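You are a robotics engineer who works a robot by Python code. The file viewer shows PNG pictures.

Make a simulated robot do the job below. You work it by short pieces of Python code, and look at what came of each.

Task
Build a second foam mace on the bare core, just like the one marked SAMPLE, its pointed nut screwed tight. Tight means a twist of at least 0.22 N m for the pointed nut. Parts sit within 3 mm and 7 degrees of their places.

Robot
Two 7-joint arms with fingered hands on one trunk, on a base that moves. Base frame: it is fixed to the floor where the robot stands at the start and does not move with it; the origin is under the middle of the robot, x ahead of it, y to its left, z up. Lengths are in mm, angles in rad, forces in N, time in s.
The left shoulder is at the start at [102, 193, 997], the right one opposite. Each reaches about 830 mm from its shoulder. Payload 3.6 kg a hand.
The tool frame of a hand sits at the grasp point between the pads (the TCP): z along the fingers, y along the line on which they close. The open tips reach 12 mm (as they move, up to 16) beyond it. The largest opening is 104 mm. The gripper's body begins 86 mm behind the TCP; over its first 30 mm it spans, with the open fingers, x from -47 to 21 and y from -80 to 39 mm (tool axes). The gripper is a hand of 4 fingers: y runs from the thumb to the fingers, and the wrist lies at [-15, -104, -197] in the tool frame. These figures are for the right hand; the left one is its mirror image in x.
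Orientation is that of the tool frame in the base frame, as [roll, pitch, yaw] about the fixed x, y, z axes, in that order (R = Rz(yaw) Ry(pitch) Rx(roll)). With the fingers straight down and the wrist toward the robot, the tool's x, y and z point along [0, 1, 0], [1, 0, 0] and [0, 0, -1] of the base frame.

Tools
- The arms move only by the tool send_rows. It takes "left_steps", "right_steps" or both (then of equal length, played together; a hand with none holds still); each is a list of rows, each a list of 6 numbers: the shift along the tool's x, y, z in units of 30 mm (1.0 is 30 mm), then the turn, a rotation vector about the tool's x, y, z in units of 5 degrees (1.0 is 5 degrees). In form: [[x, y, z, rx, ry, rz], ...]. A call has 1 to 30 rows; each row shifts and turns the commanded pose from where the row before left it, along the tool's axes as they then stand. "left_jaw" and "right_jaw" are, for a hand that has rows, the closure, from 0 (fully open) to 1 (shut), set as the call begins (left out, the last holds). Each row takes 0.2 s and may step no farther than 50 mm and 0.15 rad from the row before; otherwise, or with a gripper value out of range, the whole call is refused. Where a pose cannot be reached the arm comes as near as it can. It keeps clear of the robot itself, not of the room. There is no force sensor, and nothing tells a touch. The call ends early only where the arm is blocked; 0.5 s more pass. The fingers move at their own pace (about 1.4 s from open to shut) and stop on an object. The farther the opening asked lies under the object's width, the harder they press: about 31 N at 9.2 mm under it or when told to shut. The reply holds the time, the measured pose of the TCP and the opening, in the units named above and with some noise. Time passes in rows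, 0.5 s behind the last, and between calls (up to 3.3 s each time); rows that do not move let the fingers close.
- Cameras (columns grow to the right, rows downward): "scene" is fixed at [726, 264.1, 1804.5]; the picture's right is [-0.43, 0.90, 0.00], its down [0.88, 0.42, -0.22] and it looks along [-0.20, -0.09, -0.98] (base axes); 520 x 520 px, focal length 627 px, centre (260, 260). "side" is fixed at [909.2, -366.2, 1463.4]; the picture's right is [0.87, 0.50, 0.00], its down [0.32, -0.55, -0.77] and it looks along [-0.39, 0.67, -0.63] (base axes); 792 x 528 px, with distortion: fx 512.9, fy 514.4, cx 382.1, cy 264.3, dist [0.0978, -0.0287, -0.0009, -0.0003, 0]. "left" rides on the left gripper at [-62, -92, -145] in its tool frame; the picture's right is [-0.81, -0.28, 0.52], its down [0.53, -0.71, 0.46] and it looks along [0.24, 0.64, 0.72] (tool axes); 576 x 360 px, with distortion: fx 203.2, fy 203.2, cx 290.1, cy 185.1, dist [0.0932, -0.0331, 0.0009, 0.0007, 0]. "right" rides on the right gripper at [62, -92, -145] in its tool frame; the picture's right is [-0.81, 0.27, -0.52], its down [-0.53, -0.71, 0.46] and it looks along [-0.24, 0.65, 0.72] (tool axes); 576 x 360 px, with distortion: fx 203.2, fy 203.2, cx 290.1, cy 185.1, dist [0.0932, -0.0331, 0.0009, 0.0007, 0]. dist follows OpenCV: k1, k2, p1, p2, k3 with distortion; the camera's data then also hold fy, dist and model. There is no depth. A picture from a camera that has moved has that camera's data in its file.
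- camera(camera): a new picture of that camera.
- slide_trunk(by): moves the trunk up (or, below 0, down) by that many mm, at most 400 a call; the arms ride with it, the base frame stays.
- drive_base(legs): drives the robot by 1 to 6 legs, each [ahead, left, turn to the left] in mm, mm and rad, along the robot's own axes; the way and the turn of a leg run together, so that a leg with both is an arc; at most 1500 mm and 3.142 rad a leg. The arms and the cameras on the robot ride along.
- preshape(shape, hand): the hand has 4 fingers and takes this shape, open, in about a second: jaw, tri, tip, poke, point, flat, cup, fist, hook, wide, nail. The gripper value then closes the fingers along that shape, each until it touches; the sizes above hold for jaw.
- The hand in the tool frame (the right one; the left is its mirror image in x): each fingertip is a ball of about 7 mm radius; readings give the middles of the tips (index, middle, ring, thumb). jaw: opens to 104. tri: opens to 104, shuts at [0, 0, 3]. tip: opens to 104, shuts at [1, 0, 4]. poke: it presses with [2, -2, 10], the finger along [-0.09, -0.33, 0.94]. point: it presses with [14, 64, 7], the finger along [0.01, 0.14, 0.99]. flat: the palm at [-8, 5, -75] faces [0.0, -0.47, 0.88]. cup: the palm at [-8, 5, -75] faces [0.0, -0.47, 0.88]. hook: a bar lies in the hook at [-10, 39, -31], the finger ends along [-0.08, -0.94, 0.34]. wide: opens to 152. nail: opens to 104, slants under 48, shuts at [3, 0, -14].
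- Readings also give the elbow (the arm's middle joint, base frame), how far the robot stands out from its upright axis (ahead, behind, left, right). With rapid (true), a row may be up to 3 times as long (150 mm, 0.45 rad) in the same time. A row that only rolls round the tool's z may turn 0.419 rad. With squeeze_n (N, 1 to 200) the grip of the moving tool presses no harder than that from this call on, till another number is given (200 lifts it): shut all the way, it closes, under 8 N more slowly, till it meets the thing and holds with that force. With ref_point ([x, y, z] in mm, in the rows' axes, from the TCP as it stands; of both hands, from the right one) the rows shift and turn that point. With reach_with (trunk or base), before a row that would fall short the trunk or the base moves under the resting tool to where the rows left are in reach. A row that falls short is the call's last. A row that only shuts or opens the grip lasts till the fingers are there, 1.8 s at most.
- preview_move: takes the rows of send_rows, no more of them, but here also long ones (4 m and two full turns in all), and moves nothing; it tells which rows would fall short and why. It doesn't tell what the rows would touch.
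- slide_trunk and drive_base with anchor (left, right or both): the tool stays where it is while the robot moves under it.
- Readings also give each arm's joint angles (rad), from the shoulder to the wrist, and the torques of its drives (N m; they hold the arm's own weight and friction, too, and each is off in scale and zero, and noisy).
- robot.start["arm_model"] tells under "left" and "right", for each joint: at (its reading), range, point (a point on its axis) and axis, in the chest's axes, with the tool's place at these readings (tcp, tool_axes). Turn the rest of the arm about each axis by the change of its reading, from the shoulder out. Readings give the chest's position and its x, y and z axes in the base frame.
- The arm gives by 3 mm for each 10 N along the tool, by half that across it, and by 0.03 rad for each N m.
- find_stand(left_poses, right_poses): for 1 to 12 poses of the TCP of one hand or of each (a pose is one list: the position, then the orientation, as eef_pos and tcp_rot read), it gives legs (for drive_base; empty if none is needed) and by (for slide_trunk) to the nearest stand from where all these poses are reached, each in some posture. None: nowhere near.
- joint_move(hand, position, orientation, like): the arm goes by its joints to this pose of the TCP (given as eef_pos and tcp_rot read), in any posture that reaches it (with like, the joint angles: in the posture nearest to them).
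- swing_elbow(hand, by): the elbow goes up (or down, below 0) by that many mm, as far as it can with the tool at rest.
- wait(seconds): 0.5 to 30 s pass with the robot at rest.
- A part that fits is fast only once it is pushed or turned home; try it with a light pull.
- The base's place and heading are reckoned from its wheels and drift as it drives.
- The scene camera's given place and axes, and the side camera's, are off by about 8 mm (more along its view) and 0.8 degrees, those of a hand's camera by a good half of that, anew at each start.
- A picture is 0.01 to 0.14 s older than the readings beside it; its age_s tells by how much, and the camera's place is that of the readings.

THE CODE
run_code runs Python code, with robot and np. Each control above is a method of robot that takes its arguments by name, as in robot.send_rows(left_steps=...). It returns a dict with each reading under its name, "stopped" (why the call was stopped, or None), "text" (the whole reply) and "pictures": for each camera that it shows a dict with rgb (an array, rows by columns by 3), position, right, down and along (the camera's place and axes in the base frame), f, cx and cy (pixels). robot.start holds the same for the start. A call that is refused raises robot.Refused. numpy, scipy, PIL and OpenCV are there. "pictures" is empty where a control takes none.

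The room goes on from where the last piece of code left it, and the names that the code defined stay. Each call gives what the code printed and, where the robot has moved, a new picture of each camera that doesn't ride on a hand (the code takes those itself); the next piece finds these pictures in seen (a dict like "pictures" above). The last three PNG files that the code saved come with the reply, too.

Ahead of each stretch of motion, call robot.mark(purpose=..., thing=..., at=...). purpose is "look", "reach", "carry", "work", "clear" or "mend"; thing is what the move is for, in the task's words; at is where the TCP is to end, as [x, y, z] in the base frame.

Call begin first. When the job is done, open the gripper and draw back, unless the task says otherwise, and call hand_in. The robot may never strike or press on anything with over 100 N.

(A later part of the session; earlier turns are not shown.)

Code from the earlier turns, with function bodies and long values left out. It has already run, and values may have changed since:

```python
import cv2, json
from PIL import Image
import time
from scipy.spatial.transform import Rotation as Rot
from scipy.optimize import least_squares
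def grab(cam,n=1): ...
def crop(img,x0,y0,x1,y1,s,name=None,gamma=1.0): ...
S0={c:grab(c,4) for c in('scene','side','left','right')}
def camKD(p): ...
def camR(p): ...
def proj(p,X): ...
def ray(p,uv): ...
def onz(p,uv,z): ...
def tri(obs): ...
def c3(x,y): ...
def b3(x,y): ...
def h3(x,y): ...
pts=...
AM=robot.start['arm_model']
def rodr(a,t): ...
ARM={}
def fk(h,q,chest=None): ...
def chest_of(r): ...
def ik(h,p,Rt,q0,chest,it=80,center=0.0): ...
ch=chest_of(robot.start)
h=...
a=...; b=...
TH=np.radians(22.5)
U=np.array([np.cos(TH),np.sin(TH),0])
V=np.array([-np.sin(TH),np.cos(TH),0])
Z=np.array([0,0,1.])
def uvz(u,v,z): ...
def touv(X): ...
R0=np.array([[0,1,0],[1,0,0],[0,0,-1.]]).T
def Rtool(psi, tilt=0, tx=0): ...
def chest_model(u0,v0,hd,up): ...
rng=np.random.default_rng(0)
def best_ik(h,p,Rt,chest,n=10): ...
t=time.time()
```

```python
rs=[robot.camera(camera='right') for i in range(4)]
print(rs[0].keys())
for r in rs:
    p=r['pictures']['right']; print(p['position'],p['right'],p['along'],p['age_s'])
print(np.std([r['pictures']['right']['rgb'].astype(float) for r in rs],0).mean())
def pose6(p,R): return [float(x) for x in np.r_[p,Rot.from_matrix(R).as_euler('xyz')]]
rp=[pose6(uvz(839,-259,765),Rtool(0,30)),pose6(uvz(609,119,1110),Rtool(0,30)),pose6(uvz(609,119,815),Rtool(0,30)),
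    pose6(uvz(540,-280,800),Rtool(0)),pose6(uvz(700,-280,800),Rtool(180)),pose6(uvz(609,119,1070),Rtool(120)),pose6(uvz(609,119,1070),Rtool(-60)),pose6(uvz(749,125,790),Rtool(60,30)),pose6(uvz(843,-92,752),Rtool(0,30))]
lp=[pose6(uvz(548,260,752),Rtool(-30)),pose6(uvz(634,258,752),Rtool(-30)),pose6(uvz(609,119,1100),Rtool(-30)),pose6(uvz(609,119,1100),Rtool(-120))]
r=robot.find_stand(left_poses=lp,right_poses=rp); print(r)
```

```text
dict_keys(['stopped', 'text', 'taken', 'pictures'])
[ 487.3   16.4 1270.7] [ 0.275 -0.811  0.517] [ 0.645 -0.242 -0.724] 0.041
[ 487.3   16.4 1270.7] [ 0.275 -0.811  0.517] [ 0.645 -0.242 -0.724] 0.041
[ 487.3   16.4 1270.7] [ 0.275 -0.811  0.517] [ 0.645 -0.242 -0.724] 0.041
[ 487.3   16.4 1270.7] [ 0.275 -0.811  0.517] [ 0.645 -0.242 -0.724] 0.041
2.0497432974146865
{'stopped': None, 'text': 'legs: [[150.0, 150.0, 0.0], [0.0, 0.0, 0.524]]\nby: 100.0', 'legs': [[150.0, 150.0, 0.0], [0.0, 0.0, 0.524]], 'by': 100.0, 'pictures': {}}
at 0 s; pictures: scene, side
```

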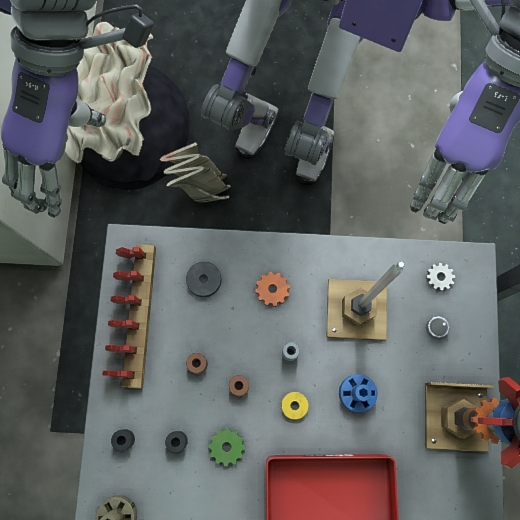

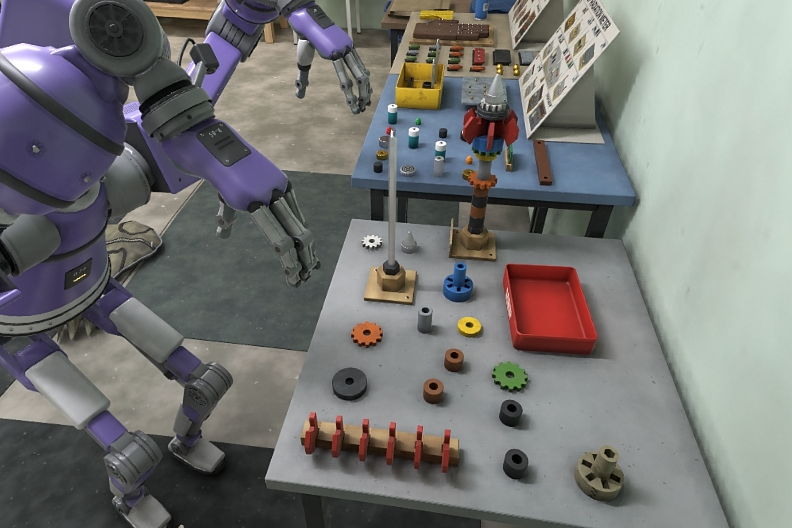

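```python
LOG=[]
def upd(r):
    global LAST
    LAST=r; LOG.append(r)
    if r.get('stopped'): print('STOPPED:',r['stopped'])
    return r
def meas(h,r=None):
    r=r or LAST
    return np.array(r[h+'_eef_pos'],float),Rot.from_euler('xyz',r[h+'_tcp_rot']).as_matrix()
print(touv(onz(S0['scene'],[(160,158),(196,143),(230,185),(200,203),(188,120),(255,130),(310,160)],30)))
robot.mark(purpose='reach',thing='black grip ring',at=[580,-44,1325])
r=upd(robot.slide_trunk(by=200)); print(r['text'])
S1={c:grab(c,3) for c in('left','right','scene','side')}
crop(S1['left']['rgb'],0,0,576,360,2.2,'a.png')
crop(S1['right']['rgb'],0,0,576,360,2.2,'b.png');
```

```text
[[  71.988 -371.587   30.   ]
 [  18.146 -266.887   30.   ]
 [ 146.63  -155.702   30.   ]
 [ 207.299 -240.951   30.   ]
 [ -55.628 -296.875   30.   ]
 [ -33.384  -90.679   30.   ]
 [  55.052   79.823   30.   ]]
time_s: 3.0
left_eef_pos: [398.8, 336.2, 1318.2]
left_tcp_rot: [-3.141, -0.002, 1.571]
left_opening: 103.6
left_shape: jaw
left_fingertips: [[-6.0, 57.6, 3.9], [11.1, 58.4, 3.4], [27.6, 59.9, -0.5], [-0.5, -58.2, 2.3]]
left_joint angles: [0.606, 2.138, 0.52, 1.754, 2.049, -1.442, 0.433]
left_joint torques: [3.63, 9.75, 5.24, -2.09, -0.34, 0.71, -0.03]
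left_elbow: [64.1, 446.9, 1371.6]
right_eef_pos: [580.5, -44.5, 1325.6]
right_tcp_rot: [-3.139, 0.002, 1.571]
right_opening: 103.5
right_shape: jaw
right_fingertips: [[6.0, 57.9, 3.7], [-10.7, 59.0, 4.5], [-28.5, 59.1, 0.0], [0.3, -59.0, 2.5]]
right_joint angles: [2.588, 0.257, -1.335, 1.08, -1.745, 1.721, -2.342]
right_joint torques: [10.94, 0.34, 4.02, -1.3, -0.34, -0.56, -0.06]
right_elbow: [321.6, -244.0, 1362.0]
trunk travel left (down, up): [-425.0, 111.0]
robot x, y, heading: [2.2, 0.5, 0.001]
stands out: [656.0, 260.0, 524.0, 318.0]
chest position: [46.9, 0.1, 1199.3]
chest axes: [[0.8971, -0.0001, -0.4418], [0.0, 1.0, -0.0001], [0.4418, 0.0001, 0.8971]]
at 3 s; pictures: scene, side, a.png, b.png
```

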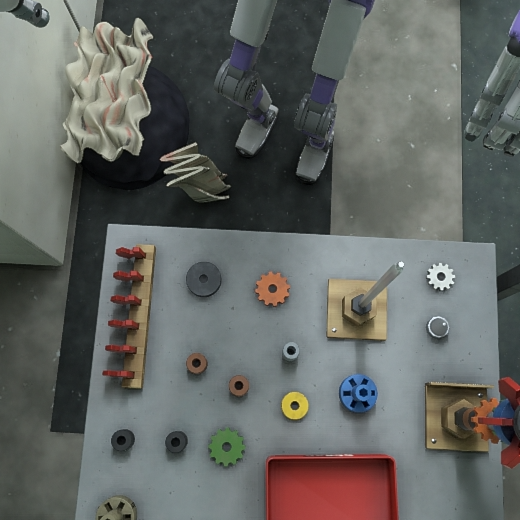

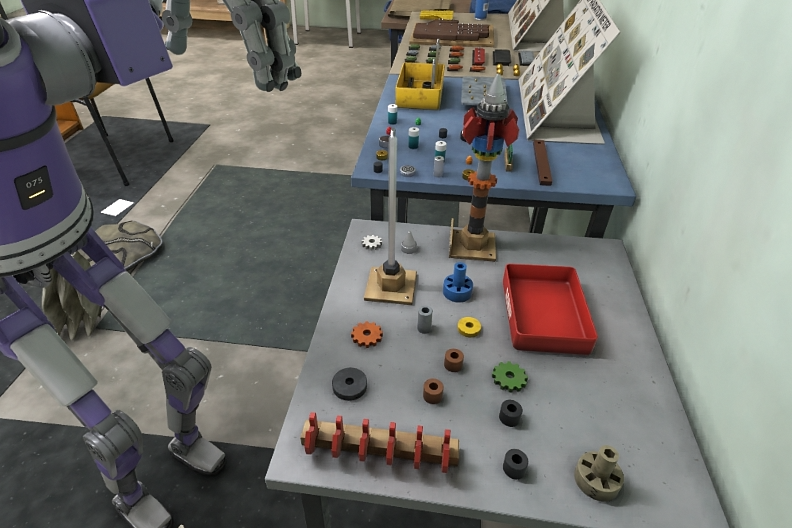

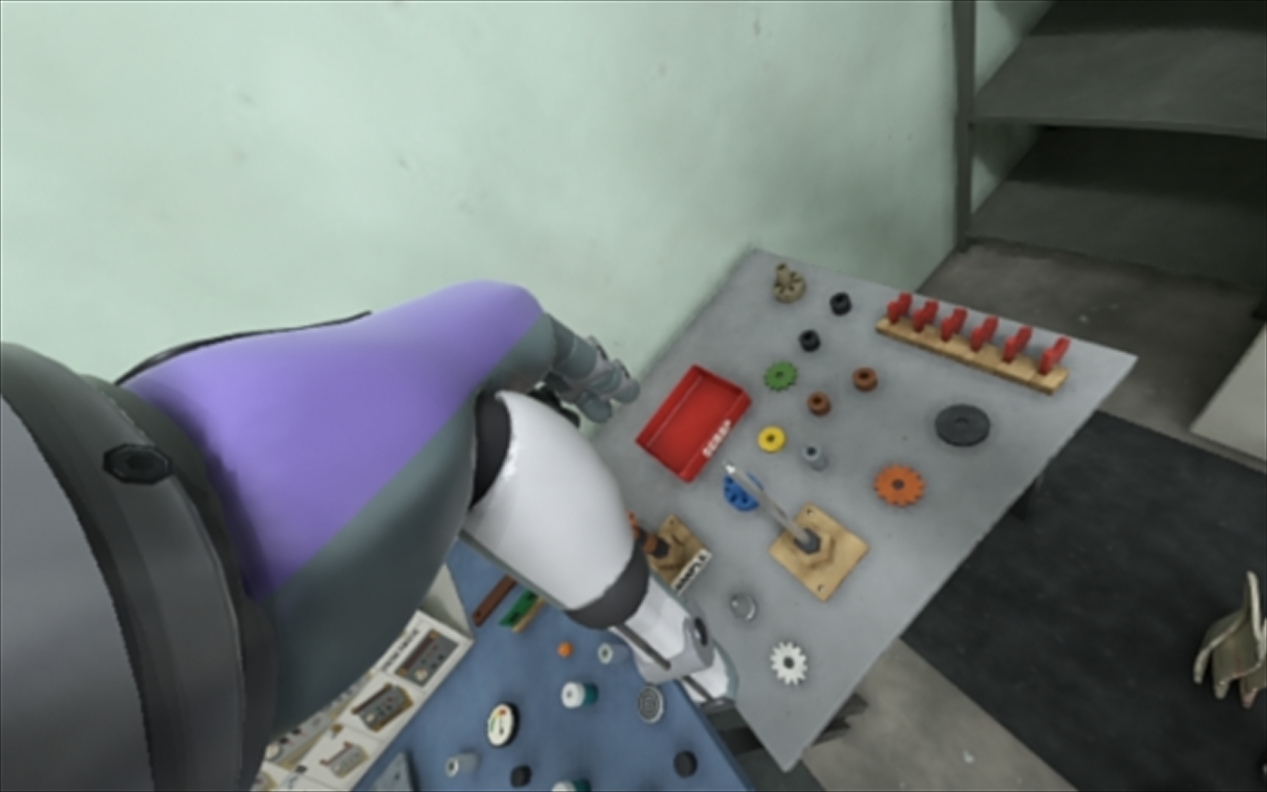

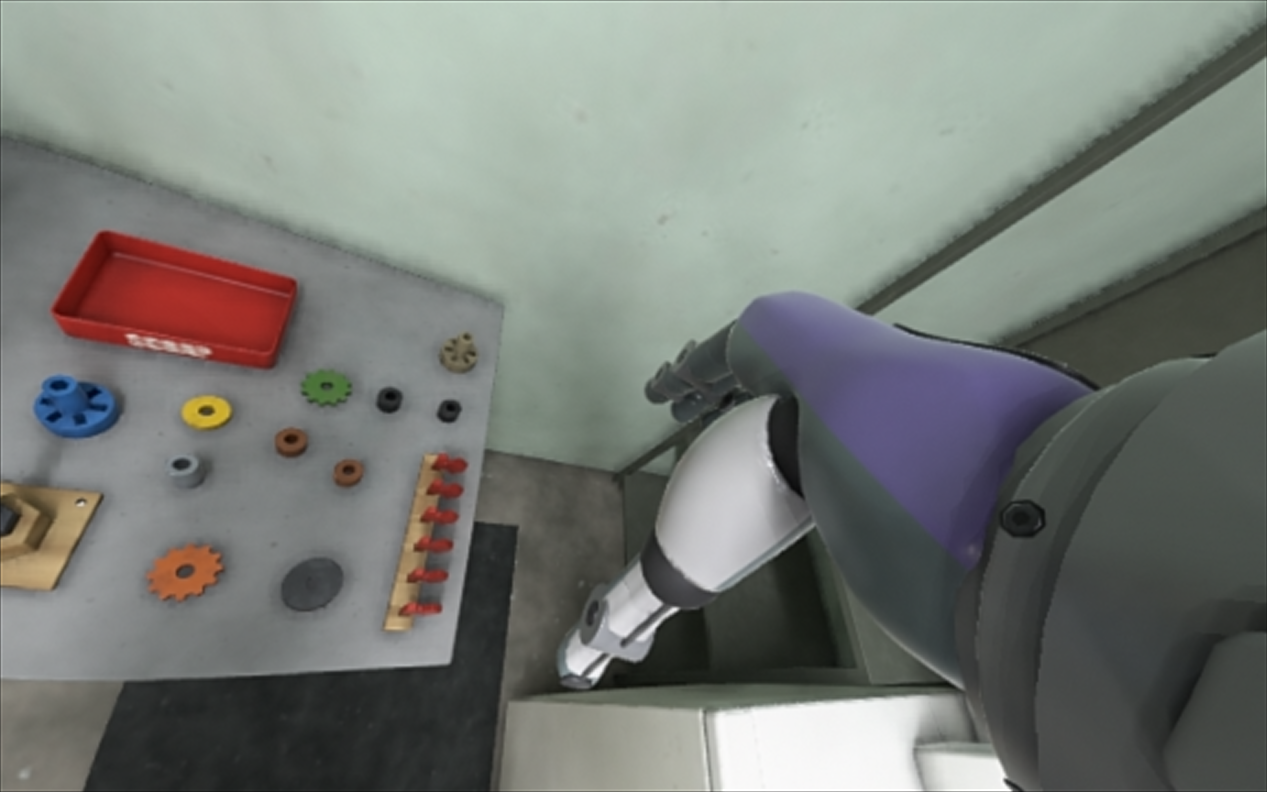

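```python
CH1=chest_of(LAST)
def chest_at(u0,v0,hd):
    Rh=rodr(Z,TH+np.radians(hd)); return uvz(u0,v0,0)+Rh@(CH1[0]-[2.2,.5,0]),Rh@CH1[1]
def segd(a,b,c,d,n=8):
    s=np.linspace(0,1,n)[:,None]; A=a+(b-a)*s; B=c+(d-c)*s
    return np.linalg.norm(A[:,None]-B[None],axis=2).min()
def clear(h,q,c):
    x,R,P,A=fk(h,q,c); t0=c[0]+c[1]@[0,0,150]; t1=c[0]+c[1]@[0,0,-350]
    return min(segd(P[3],P[5],t0,t1),segd(P[5],x,t0,t1))
def score(h,p,R,c,seeds):
    best=(-1,0,None)
    for q0 in seeds:
        q,e,a=ik(h,p,R,q0,c,it=50,center=0.3)
        if e<2 and a<0.01:
            m=ARM[h]; mar=np.minimum(q-m['rng'][:,0],m['rng'][:,1]-q).min(); cl=clear(h,q,c)
            if cl>190 and mar>best[0]: best=(mar,cl,q)
    return best
seedsR=[ARM['right']['at'],[0.6,1.2,0,1.6,-1.8,1.2,-0.5],[0.8,0.8,0,1.5,-1,0.5,0],[1.5,1.2,-0.6,1.5,0,-1.2,1.5],[1.0,1.6,0.3,1.6,1.4,-1.2,2.0],[1.0,1.6,0.3,1.6,-1.6,1.2,1.5]]
tasks=[('blackA',uvz(839,-259,765),Rtool(0,30)),('green',uvz(843,-92,752),Rtool(0,30)),('cap',uvz(573,-146,752),Rtool(20,0)),('top',uvz(609,119,1110),Rtool(0,30)),('low',uvz(609,119,815),Rtool(0,30)),
 ('r0',uvz(540,-280,800),Rtool(0)),('r180n',uvz(540,-280,800),Rtool(180)),('r180m',uvz(620,-280,800),Rtool(180)),('r180f',uvz(730,-280,800),Rtool(180)),('c-60',uvz(580,80,1080),Rtool(-60)),('c0',uvz(609,80,1080),Rtool(0)),('c60',uvz(640,100,1080),Rtool(60)),('c120',uvz(640,140,1080),Rtool(120)),('hub',uvz(749,125,790),Rtool(60,30))]
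print([t[0] for t in tasks])
for st in[(200,0,0),(250,0,0),(300,0,0),(250,60,0),(300,60,0),(250,-60,15),(250,0,15),(250,100,-15)]:
    c=chest_at(*st); print(st,' '.join('%5.2f'%score('right',p,R,c,seedsR)[0] for n,p,R in tasks))
print(robot.start['right_joint angles'])
```

```text
['blackA', 'green', 'cap', 'top', 'low', 'r0', 'r180n', 'r180m', 'r180f', 'c-60', 'c0', 'c60', 'c120', 'hub']
(200, 0, 0)  0.84  0.88  0.31  0.31  0.54  0.14  0.40  0.35 -1.00  0.21  0.45  0.63  0.51 -1.00
(250, 0, 0)  1.17  1.01  0.19 -1.00  0.41  0.03  0.43  0.38  0.28 -1.00 -1.00  0.45  0.57  0.50
(300, 0, 0)  1.07  0.94  0.10 -1.00  0.31 -1.00  0.41  0.41  0.34 -1.00 -1.00  0.29  0.57  0.63
(250, 60, 0)  1.00  1.12  0.22 -1.00  0.29  0.14  0.39  0.35  0.25 -1.00 -1.00  0.33  0.69  0.66
(300, 60, 0)  1.15  0.97  0.12 -1.00  0.18  0.08  0.42  0.37  0.31 -1.00 -1.00  0.17  0.54  0.79
(250, -60, 15)  1.01  0.96  0.11 -1.00  0.41 -1.00  0.40  0.41  0.34  0.16 -1.00  0.40  0.71  0.74
(250, 0, 15)  1.08  0.96  0.11 -1.00  0.26 -1.00  0.44  0.41  0.31  0.17 -1.00  0.25  0.73  0.91
(250, 100, -15)  0.16  0.76  0.37 -1.00  0.38  0.31  0.34  0.30 -1.00 -1.00 -1.00  0.48  0.52  0.30
[2.752, 0.326, -1.236, 1.299, -1.773, 1.819, -2.215]
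at 3 s; pictures: none, as the robot has not moved
```

```python
tasks2=tasks+[('top20',uvz(609,119,1110),Rtool(20,30)),('low20',uvz(609,119,815),Rtool(20,30)),('hub30',uvz(749,125,790),Rtool(30,0)),('hub60v',uvz(749,125,790),Rtool(60,0)),('r0m',uvz(620,-280,800),Rtool(0)),('r0t',uvz(540,-280,800),Rtool(0,25))]
print([t[0] for t in tasks2])
for st in[(220,0,0),(220,30,0),(200,30,5),(200,0,10),(220,-30,5)]:
    c=chest_at(*st); sc=[score('right',p,R,c,seedsR) for n,p,R in tasks2]; print(st,' '.join('%5.2f'%s[0] for s in sc)); print('            ',' '.join('%5.0f'%s[1] for s in sc))
seedsL=[np.array(s)*[1,1,-1,1,-1,-1,-1] for s in seedsR]+[ARM['left']['at']]
c=chest_at(220,10,0)
for n,p,R in[('white',uvz(548,260,752),Rtool(-20)),('nut',uvz(634,258,752),Rtool(-20))]+[('top%d'%a,uvz(609,119,1090),Rtool(a)) for a in(30,0,-30,-60,-90,-120,-150,-180)]:
    print(n,score('left',p,R,c,seedsL))
```

```text
['blackA', 'green', 'cap', 'top', 'low', 'r0', 'r180n', 'r180m', 'r180f', 'c-60', 'c0', 'c60', 'c120', 'hub', 'top20', 'low20', 'hub30', 'hub60v', 'r0m', 'r0t']
(220, 0, 0)  0.99  0.94  0.26 -1.00  0.48  0.09  0.41  0.36  0.21  0.22  0.42  0.55  0.54  0.37  0.32  0.55  0.50  0.54  0.29  0.31
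               461   440   361     0   306   383   475   475   429   190   190   276   323   368   227   347   381   392   429   453
(220, 30, 0)  0.90  0.99  0.27 -1.00  0.42  0.14  0.39  0.35  0.19  0.22 -1.00  0.49  0.63  0.47  0.27  0.49  0.59  0.63  0.33  0.38
               436   446   378     0   311   406   484   479   431   191     0   277   338   384   232   352   391   404   448   473
(200, 30, 5)  0.85  1.06  0.28  0.18  0.42  0.16  0.35  0.33  0.17  0.23  0.33  0.49  0.73  0.55  0.27  0.49  0.67  0.72  0.35  0.40
               442   454   392   206   329   417   493   485   438   210   204   298   359   396   253   370   405   417   460   477
(200, 0, 10)  1.03  1.14  0.23  0.19  0.42  0.09  0.37  0.35  0.23  0.19  0.35  0.48  0.69  0.63  0.26  0.48  0.70  0.75  0.28  0.32
               475   461   375   205   326   393   491   492   460   217   208   297   360   406   250   367   409   421   444   459
(220, -30, 5)  1.15  1.00  0.23 -1.00  0.50  0.03  0.41  0.37  0.25  0.21  0.41  0.55  0.57  0.45  0.32  0.55  0.52  0.57  0.22  0.23
               473   446   345     0   305   316   472   482   447   197   197   277   339   380   227   346   384   396   412   428
white (np.float64(0.2759772216727159), np.float64(326.2048071717582), array([-0.062,  0.421,  0.175,  2.237,  0.605, -1.096, -0.245]))
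nut (np.float64(0.4923222755084362), np.float64(382.6727776236447), array([ 0.259,  0.584, -0.047,  2.021,  0.612, -1.083, -0.075]))
top30 (np.float64(0.12772606633137595), np.float64(198.7513110474497), array([ 2.559,  0.647, -1.701,  2.386,  1.483, -1.791,  2.183]))
top0 (np.float64(0.03506961459344371), np.float64(218.54026935779083), array([-0.244,  2.345,  1.085,  2.478, -1.732,  1.249, -1.472]))
top-30 (np.float64(0.07564169624124828), np.float64(265.88470739371337), array([-0.157,  2.183,  0.925,  2.438, -1.63 ,  0.893, -2.171]))
top-60 (np.float64(0.229438900028752), np.float64(319.6423352869829), array([-0.299,  2.091,  1.006,  2.284,  1.923, -0.815,  0.07 ]))
top-90 (np.float64(0.4363237259687529), np.float64(357.52508568870934), array([ 1.787,  0.945, -0.934,  2.077,  1.937, -1.435, -0.417]))
top-120 (np.float64(0.42082950428904287), np.float64(373.34240119851734), array([ 1.939,  0.839, -1.137,  1.872,  2.178, -1.586, -0.955]))
top-150 (np.float64(0.32993512737989583), np.float64(374.34476066828563), array([ 2.276,  0.715, -1.602,  1.713, -0.717,  1.677,  1.6  ]))
top-180 (np.float64(0.1532425388611558), np.float64(370.9382834753515), array([ 2.391,  0.551, -1.767,  1.64 , -0.688,  1.854,  1.133]))
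at 3 s; pictures: none, as the robot has not moved
```

```python
def Vm(t): return np.eye(2) if abs(t)<1e-6 else np.array([[np.sin(t),-(1-np.cos(t))],[1-np.cos(t),np.sin(t)]])/t
goal=uvz(200,25,0)[:2]-[2.2,.5]; hdg=TH+np.radians(5)
l1=np.array([75,85.]);t1=0.12
p1=Vm(t1)@l1
l2=np.linalg.solve(Vm(hdg-t1),rodr(Z,-t1)[:2,:2]@(goal-p1))
legs=[[*map(float,l1),t1],[*map(float,l2),float(hdg-t1)]]; print(legs)
robot.mark(purpose='reach',thing='black grip ring',at=[710,325,1325])
r=upd(robot.drive_base(legs=legs)); print(r['text'])
S2={c:grab(c,3) for c in('left','right','scene','side')}
crop(S2['left']['rgb'],0,0,576,360,2.2,'a.png')
crop(S2['right']['rgb'],0,0,576,360,2.2,'b.png');
```

```text
[[75.0, 85.0, 0.12], [102.12925889698559, -21.231474391361985, 0.35996554429844063]]
time_s: 6.2
left_eef_pos: [376.7, 578.3, 1320.1]
left_tcp_rot: [-3.141, -0.001, 2.038]
left_opening: 103.6
left_shape: jaw
left_fingertips: [[-6.0, 57.6, 3.9], [11.1, 58.4, 3.4], [27.6, 59.9, -0.5], [-0.5, -58.2, 2.3]]
left_joint angles: [0.606, 2.138, 0.52, 1.754, 2.051, -1.442, 0.433]
left_joint torques: [4.38, 9.72, 4.69, -1.69, -0.37, 0.71, -0.02]
left_elbow: [27.1, 528.8, 1373.4]
right_eef_pos: [711.1, 320.3, 1326.1]
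right_tcp_rot: [-3.14, 0.002, 2.043]
right_opening: 103.4
right_shape: jaw
right_fingertips: [[6.0, 57.9, 3.7], [-10.7, 59.0, 4.5], [-28.5, 59.1, 0.0], [0.3, -59.0, 2.5]]
right_joint angles: [2.59, 0.257, -1.335, 1.08, -1.745, 1.723, -2.342]
right_joint torques: [11.09, -0.15, 3.56, -1.25, -0.32, -0.56, 0.02]
right_elbow: [571.2, 28.1, 1359.6]
trunk travel left (down, up): [-423.0, 113.0]
robot x, y, heading: [174.4, 98.9, 0.472]
stands out: [656.0, 260.0, 524.0, 318.0]
chest position: [216.0, 119.3, 1199.2]
chest axes: [[0.7996, 0.4071, -0.4415], [-0.4537, 0.8912, 0.0], [0.3934, 0.2003, 0.8973]]
at 6 s; pictures: scene, side, a.png, b.png
```

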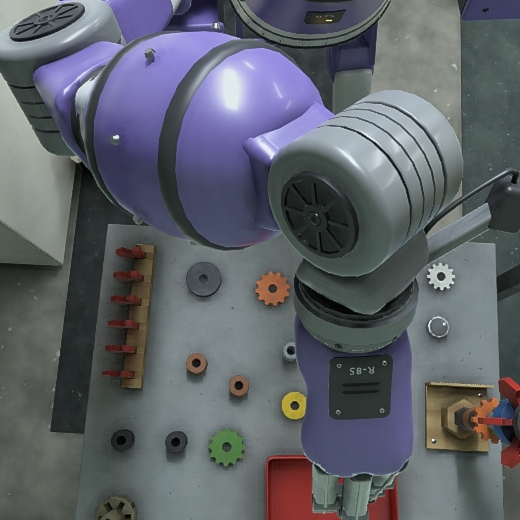

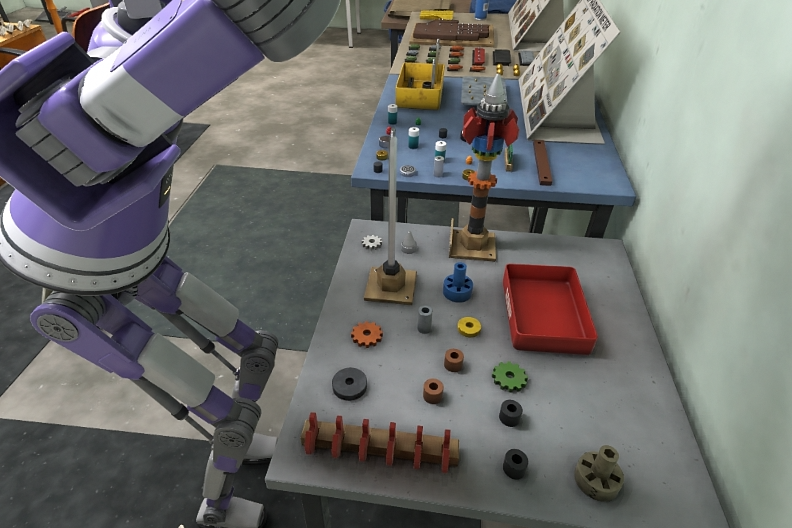

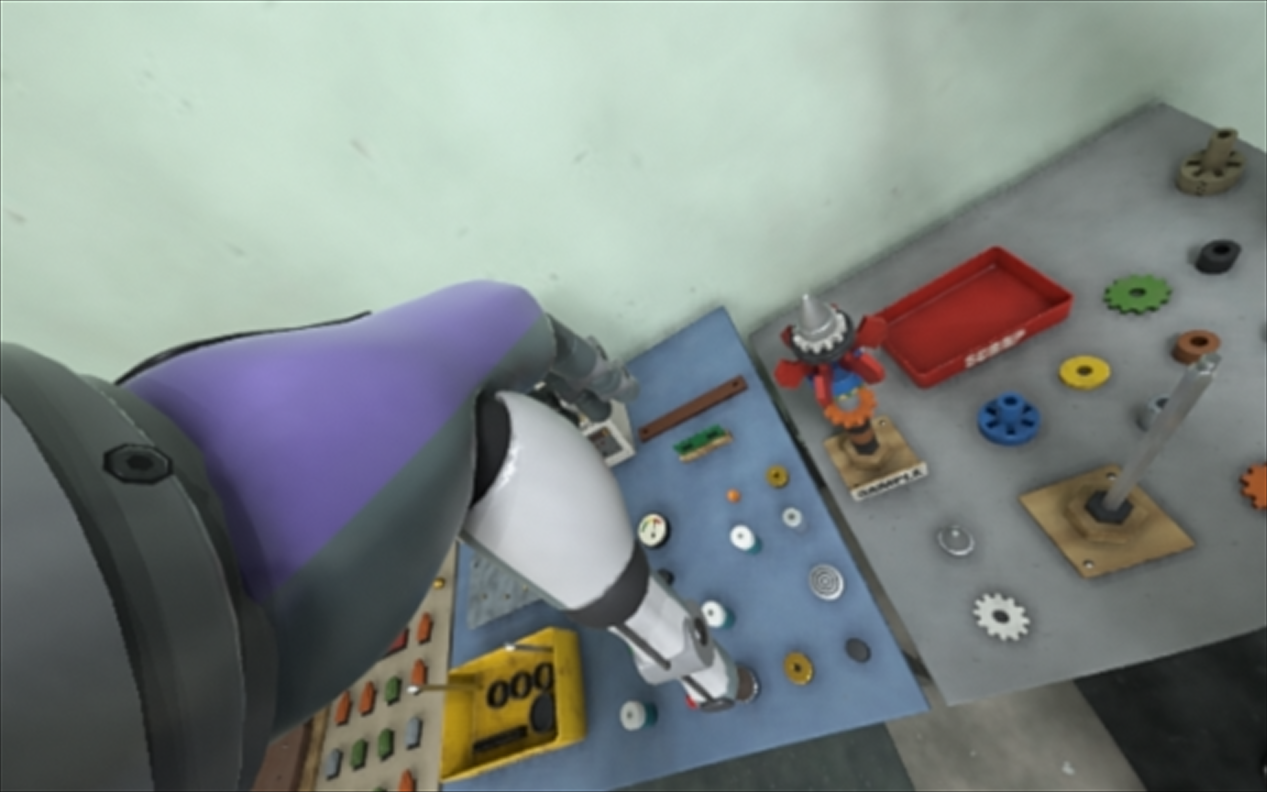

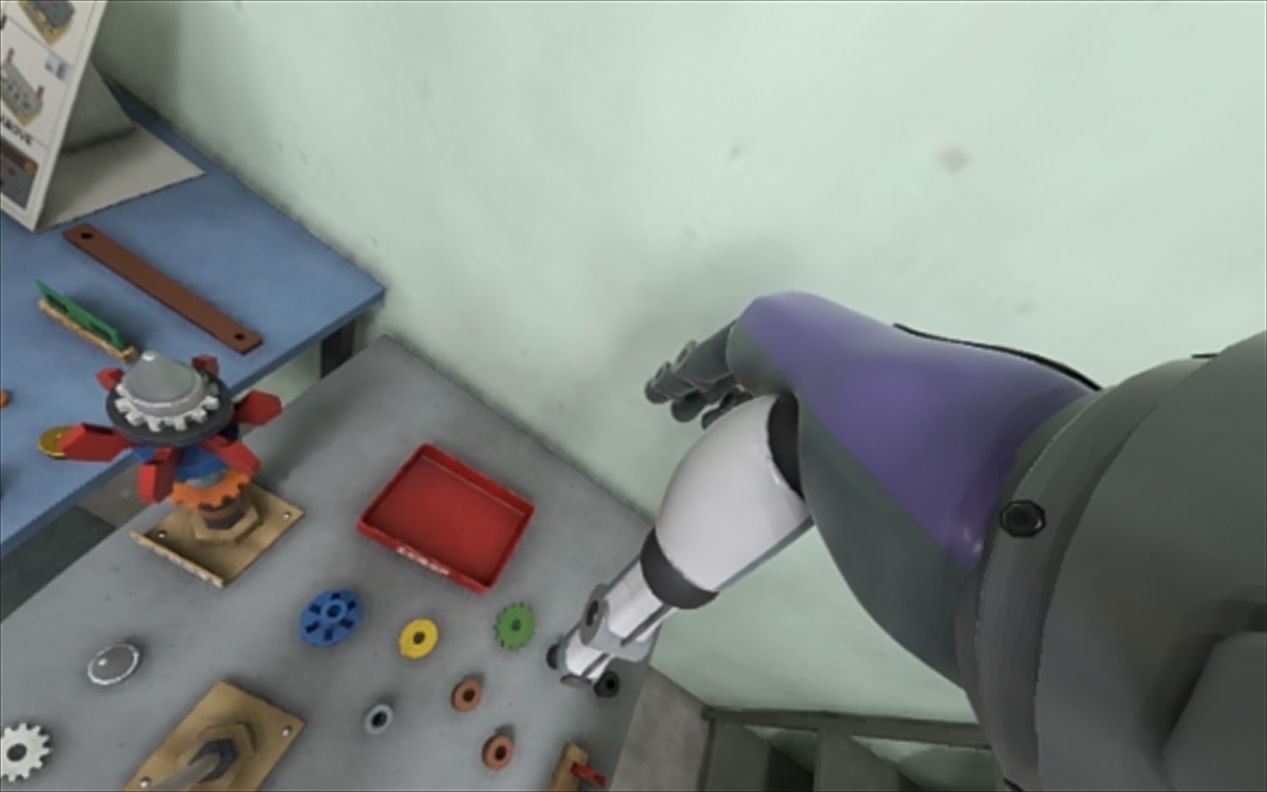

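```python
from scipy.ndimage import map_coordinates, gaussian_filter, gaussian_filter1d
CAL={c:np.zeros(6) for c in('scene','side','left','right')}
ODO=np.zeros(3)
def corr(p,cam,cal=None,pre=False,odo=None,extra=None):
    c=(CAL[cam] if cal is None else cal).copy()
    if extra is not None: c=c+extra
    R=camR(p); pos=p['position']+R@c[:3]; R=R@Rot.from_rotvec(c[3:]*1e-3).as_matrix()
    if pre:
        o=ODO if odo is None else odo; Q=rodr(Z,o[2]*1e-3); c0=np.array([170,100,0.])
        pos=Q@(pos-c0)+c0+[o[0],o[1],0]; R=Q@R
    q=dict(p); q.update(position=pos,right=R[:,0],down=R[:,1],along=R[:,2]); return q
def edge_search(img,pts,nrm,rng=2.0,prior=None,tang=0.5):
    s=np.arange(-rng-1,rng+1.001,0.25); tg=np.stack([-nrm[:,1],nrm[:,0]],1); acc=0
    for dt in(-tang,0,tang):
        xy=pts[:,None]+nrm[:,None]*s[None,:,None]+tg[:,None]*dt
        acc=acc+cv2.remap(img,xy[...,0].astype(np.float32),xy[...,1].astype(np.float32),cv2.INTER_CUBIC,borderMode=cv2.BORDER_REPLICATE)/3
    g=np.linalg.norm(gaussian_filter1d(acc,1.6,axis=1,order=1),axis=2)*4
    w=g*np.exp(-0.5*(s/(prior or rng))**2)
    pk=np.zeros_like(g,bool); pk[:,1:-1]=(g[:,1:-1]>=g[:,:-2])&(g[:,1:-1]>g[:,2:]); pk&=np.abs(s)<=rng
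    i=np.clip(np.argmax(w*pk,1),1,len(s)-2); r=np.arange(len(i))
    a,b,c=g[r,i-1],g[r,i],g[r,i+1]; d=np.clip(0.5*(a-c)/np.minimum(a-2*b+c,-1e-9),-1,1)
    H,W=img.shape[:2]
    ok=pk[r,i]&(pts[:,0]>2)&(pts[:,0]<W-3)&(pts[:,1]>2)&(pts[:,1]<H-3)
    return s[i]+d*0.25,b*ok
def circ(c,r,n=36,R=np.eye(3),a0=0,a1=2*np.pi):
    a=np.linspace(a0,a1,n,endpoint=False)
    return np.asarray(c)+np.stack([r*np.cos(a),r*np.sin(a),0*a],1)@R.T, np.stack([-np.sin(a),np.cos(a),0*a],1)@R.T
def pn(p,X,T):
    a=proj(p,X); b=proj(p,X+T*0.2)-a; b/=np.linalg.norm(b,axis=1,keepdims=True)+1e-12
    return a,np.stack([b[:,1],-b[:,0]],1)
def fit2d(p,X,T,rngs=(3,2,1.2,1.0),scale=True,init=(0,0)):
    img=p['rgb'].astype(np.float32); a,n=pn(p,X,T); d=np.array([init[0],init[1],0.]); A=np.c_[n,np.ones(len(n))]
    for rg in rngs:
        o,s=edge_search(img,a+d[:2]+n*d[2],n,rg); w0=np.minimum(s/12,1)**2; w=w0.copy()
        for k in range(6):
            H=A.T@(A*w[:,None])+np.diag([1e-3,1e-3,2.0 if scale else 1e6]); e=np.linalg.solve(H,A.T@(w*o)-np.array([0,0,2.0*d[2]]))
            res=o-A@e; w=w0/(1+(res/0.3)**2)
        d+=e
    return d,np.sqrt((w*res**2).sum()/max(w.sum(),1e-6)),w.mean()
def tile(ims,ncol,name):
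    h=max(i.shape[0] for i in ims);w=max(i.shape[1] for i in ims); nr=-(-len(ims)//ncol)
    o=np.zeros((nr*h,ncol*w,3),np.uint8)
    for k,i in enumerate(ims): o[k//ncol*h:k//ncol*h+i.shape[0],k%ncol*w:k%ncol*w+i.shape[1]]=i
    Image.fromarray(o).save(name)
def over(p,ctr,half,size,curves=(),label='',gamma=0.8,col=(0,255,0)):
    s=size/(2*half); x0,y0=ctr[0]-half,ctr[1]-half
    o=crop(p['rgb'],x0,y0,x0+2*half+1e-6,y0+2*half+1e-6,s,None,gamma).copy()
    for k,uv in enumerate(curves):
        for q in uv:
            x,y=(q[0]-x0+0.5)*s-0.5,(q[1]-y0+0.5)*s-0.5
            if abs(x)<5000 and abs(y)<5000: cv2.circle(o,(int(round(x*4)),int(round(y*4))),4,col if not isinstance(col,list) else col[k%len(col)],-1,cv2.LINE_AA,2)
    cv2.putText(o,label,(3,12),cv2.FONT_HERSHEY_SIMPLEX,0.42,(255,255,0),1)
    return o
VIEWS=[dict(cam='scene',p=S0['scene'],pre=False,nm='scene'),dict(cam='side',p=S0['side'],pre=False,nm='side')]
VIEWS[0]['p']=dict(S0['scene'],rgb=(S0['scene']['rgb']*4+S1['scene']['rgb']*3)/7); VIEWS[1]['p']=dict(S0['side'],rgb=(S0['side']['rgb']*4+S1['side']['rgb']*3)/7)
for i,S in enumerate((S0,S1,S2)):
    for c in('left','right'): VIEWS.append(dict(cam=c,p=S[c],pre=i<2,nm=c[0]+str(i)))
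# rough hand-picked observations
OBS={}
for k,v in pts.items():
    for vi,u in zip((0,1,2,3),v):
        if u is not None and k not in('cornerNL','cornerNR'): OBS[(k,vi)]=np.array(u,float)
man={4:dict(white=(789,663),orange=(898,485),cap=(962,424),grey=(812,453),yellow=(771,438),brownA=(865,376),brownB=(820,401),green=(780,376),blackA=(841,300),blackB=(810,338),screw=(809,513),rodtip=(729,467)),
5:dict(orange=(185,571),cap=(313,583),grey=(182,464),yellow=(206,410),brownA=(348,471),brownB=(291,439),green=(326,386),blackA=(451,408),blackB=(390,397),hub=(59,384),screw=(81,502)),
6:dict(white=(1001,617),yellow=(1085,371),green=(1138,292),brownB=(1199,342),blackB=(1221,250),hub=(1011,402),rodtip=(1211,362)),
7:dict(white=(18,752),grey=(379,718),yellow=(419,638),green=(516,625),brownB=(468,695),brownA=(500,752),blackA=(610,686),hub=(333,612),screw=(286,731))}
for vi,d in man.items():
    for k,u in d.items(): OBS[(k,vi)]=h3(*u)
PT={k:tri([(S0[c],u) for c,u in zip(('scene','side','left','right'),v) if u is not None])[0] for k,v in pts.items() if not k.startswith('corner')}
SIG={k:0.6 for k in OBS}; VEX={}
def vcam(i): v=VIEWS[i]; return corr(v['p'],v['cam'],pre=v['pre'],extra=VEX.get(i))
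def BA(verbose=True,cams=('scene','side','left','right')):
    global ODO
    names=list(PT); hv=[i for i,v in enumerate(VIEWS) if v['cam'] in('left','right')]
    x0=np.r_[np.concatenate([CAL[c] for c in cams]),ODO,np.concatenate([VEX.get(i,np.zeros(6)) for i in hv]),np.concatenate([PT[n] for n in names])]
    byv={}
    for (k,vi),u in OBS.items(): byv.setdefault(vi,[]).append((names.index(k),u,SIG[(k,vi)],k))
    byv={vi:(np.array([t[0] for t in l]),np.array([t[1] for t in l]),np.array([t[2] for t in l]),[t[3] for t in l]) for vi,l in byv.items()}
    nc=6*len(cams)
    def un(x): return {c:x[6*i:6*i+6] for i,c in enumerate(cams)},x[nc:nc+3],dict(zip(hv,x[nc+3:nc+3+6*len(hv)].reshape(-1,6))),x[nc+3+6*len(hv):].reshape(-1,3)
    def f(x,raw=False):
        cal,odo,ex,X=un(x); r=[];rw={}
        for vi,(idx,u,s,kk) in byv.items():
            v=VIEWS[vi]; e=proj(corr(v['p'],v['cam'],cal[v['cam']],v['pre'],odo,ex.get(vi)),X[idx])-u; rw[vi]=(kk,e)
            e=e/s[:,None]; n=np.linalg.norm(e,axis=1,keepdims=True)+1e-9; r.append((e/n*np.sqrt(4*np.log1p(n**2/4))).ravel())
        if raw: return rw
        for c in cams: r.append(cal[c]/(np.array([5,5,9,9,9,9.]) if c in('scene','side') else np.array([3,3,5,5,5,5.])))
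        r.append(odo/[4,4,8.])
        for i in hv: r.append(ex[i]/[.35,.35,.35,1.1,1.1,1.1])
        return np.concatenate(r)
    s=least_squares(f,x0,max_nfev=25); cal,odo,ex,X=un(s.x)
    CAL.update({c:v.copy() for c,v in cal.items()}); ODO=odo.copy(); VEX.update(ex); PT.update(dict(zip(names,X)))
    sd=np.sqrt(np.diag(np.linalg.inv(s.jac.T@s.jac))); sc,so,_,sX=un(sd)
    if verbose:
        for c in cams: print(c,CAL[c].round(2),'+-',sc[c].round(2))
        print('odo',ODO.round(2),so.round(2))
        for vi,(kk,e) in f(s.x,True).items(): print(VIEWS[vi]['nm'],len(kk),'rms %.2f'%np.sqrt((e**2).mean()),[(k,x.round(1).tolist()) for k,x in zip(kk,e) if np.linalg.norm(x)>0.6])
        for n,s_ in zip(names,sX): print('%8s'%n,touv(PT[n]).round(2),s_.round(2))
BA()
```

```text
scene [-3.55  2.34  9.84 -1.39 -2.5  13.6 ] +- [3.37 3.29 3.7  3.66 3.44 3.32]
side [-4.   -1.39  3.87 -0.18  8.04 -3.96] +- [3.48 4.   4.75 4.7  3.61 3.76]
left [-1.15  0.38  4.94 -2.49 -5.19 -1.54] +- [2.3  2.37 2.98 3.22 2.88 2.95]
right [ 0.98 -0.85 -4.43 -1.96 -5.78 -2.87] +- [2.4  2.35 3.12 3.15 3.31 2.98]
odo [ 3.41  0.28 -5.29] [1.74 2.23 2.82]
scene 14 rms 0.19 []
side 14 rms 0.18 []
l0 11 rms 0.59 [('cap', [0.7, 0.2]), ('grey', [0.8, -1.0]), ('brownA', [-1.4, 0.7]), ('brownB', [-1.0, 0.3]), ('blackA', [-0.6, 0.2]), ('blackB', [-0.5, 0.4]), ('screw', [0.7, 0.1])]
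r0 9 rms 0.21 []
l1 12 rms 0.35 [('brownB', [-0.9, 0.2]), ('screw', [0.7, -0.1]), ('rodtip', [-0.7, -0.7])]
r1 11 rms 0.25 []
l2 7 rms 0.16 []
r2 9 rms 0.31 [('blackA', [0.4, -1.0])]
   white [555.4  253.73 754.54] [2.93 2.74 5.35]
  orange [587.35 -29.86 755.9 ] [3.02 2.76 4.58]
     cap [ 575.63 -146.96  761.26] [3.12 2.93 4.38]
    grey [692.34   2.85 795.51] [3.07 2.68 4.33]
  yellow [776.61  12.44 760.31] [3.3  2.72 4.48]
  brownA [ 716.03 -148.64  773.44] [3.3  2.87 4.31]
  brownB [748.65 -78.53 773.66] [3.29 2.76 4.34]
   green [844.47 -93.71 758.73] [3.59 2.84 4.44]
  blackA [ 839.76 -258.98  775.31] [3.77 3.08 4.29]
  blackB [ 839.27 -173.46  775.06] [3.65 2.92 4.31]
     hub [752.67 113.11 818.67] [3.1  2.64 4.49]
  nuttip [641.28 244.49 797.56] [3.14 3.05 5.46]
   screw [652.41  74.39 756.95] [3.05 2.7  4.79]
  rodtip [ 612.99  112.89 1093.91] [2.49 2.34 3.31]
at 6 s; pictures: none, as the robot has not moved
```

```python
DIM=dict(white=(23,6.7),orange=(29.5,7),cap=(29,6.7),grey=(13,7),yellow=(22,7),brownA=(17,7),brownB=(17,7),green=(31,7),blackA=(18,7),blackB=(18,7),hub=(12,6.7))
ZT=750.
ims=[]
for k,(Ro,ri) in DIM.items():
    for vi in(0,1,3):
        c=vcam(vi); ctr=proj(c,PT[k])[0]; d=np.linalg.norm(PT[k]-c['position'])
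        half=max(Ro,24)*1.5*c['f']/d*(1.6 if vi==3 else 1)*(1.7 if k=='hub' else 1)
        ims.append(over(c,ctr,half,230,[proj(c,circ(PT[k],Ro,24)[0]),proj(c,circ(PT[k],ri,12)[0]),proj(c,circ(np.r_[PT[k][:2],ZT],Ro,24)[0])],k,col=[(0,255,0),(0,255,0),(255,0,255)]))
tile(ims[:18],6,'a.png');tile(ims[18:],6,'b.png')
```

```text
at 6 s; pictures: a.png, b.png
```

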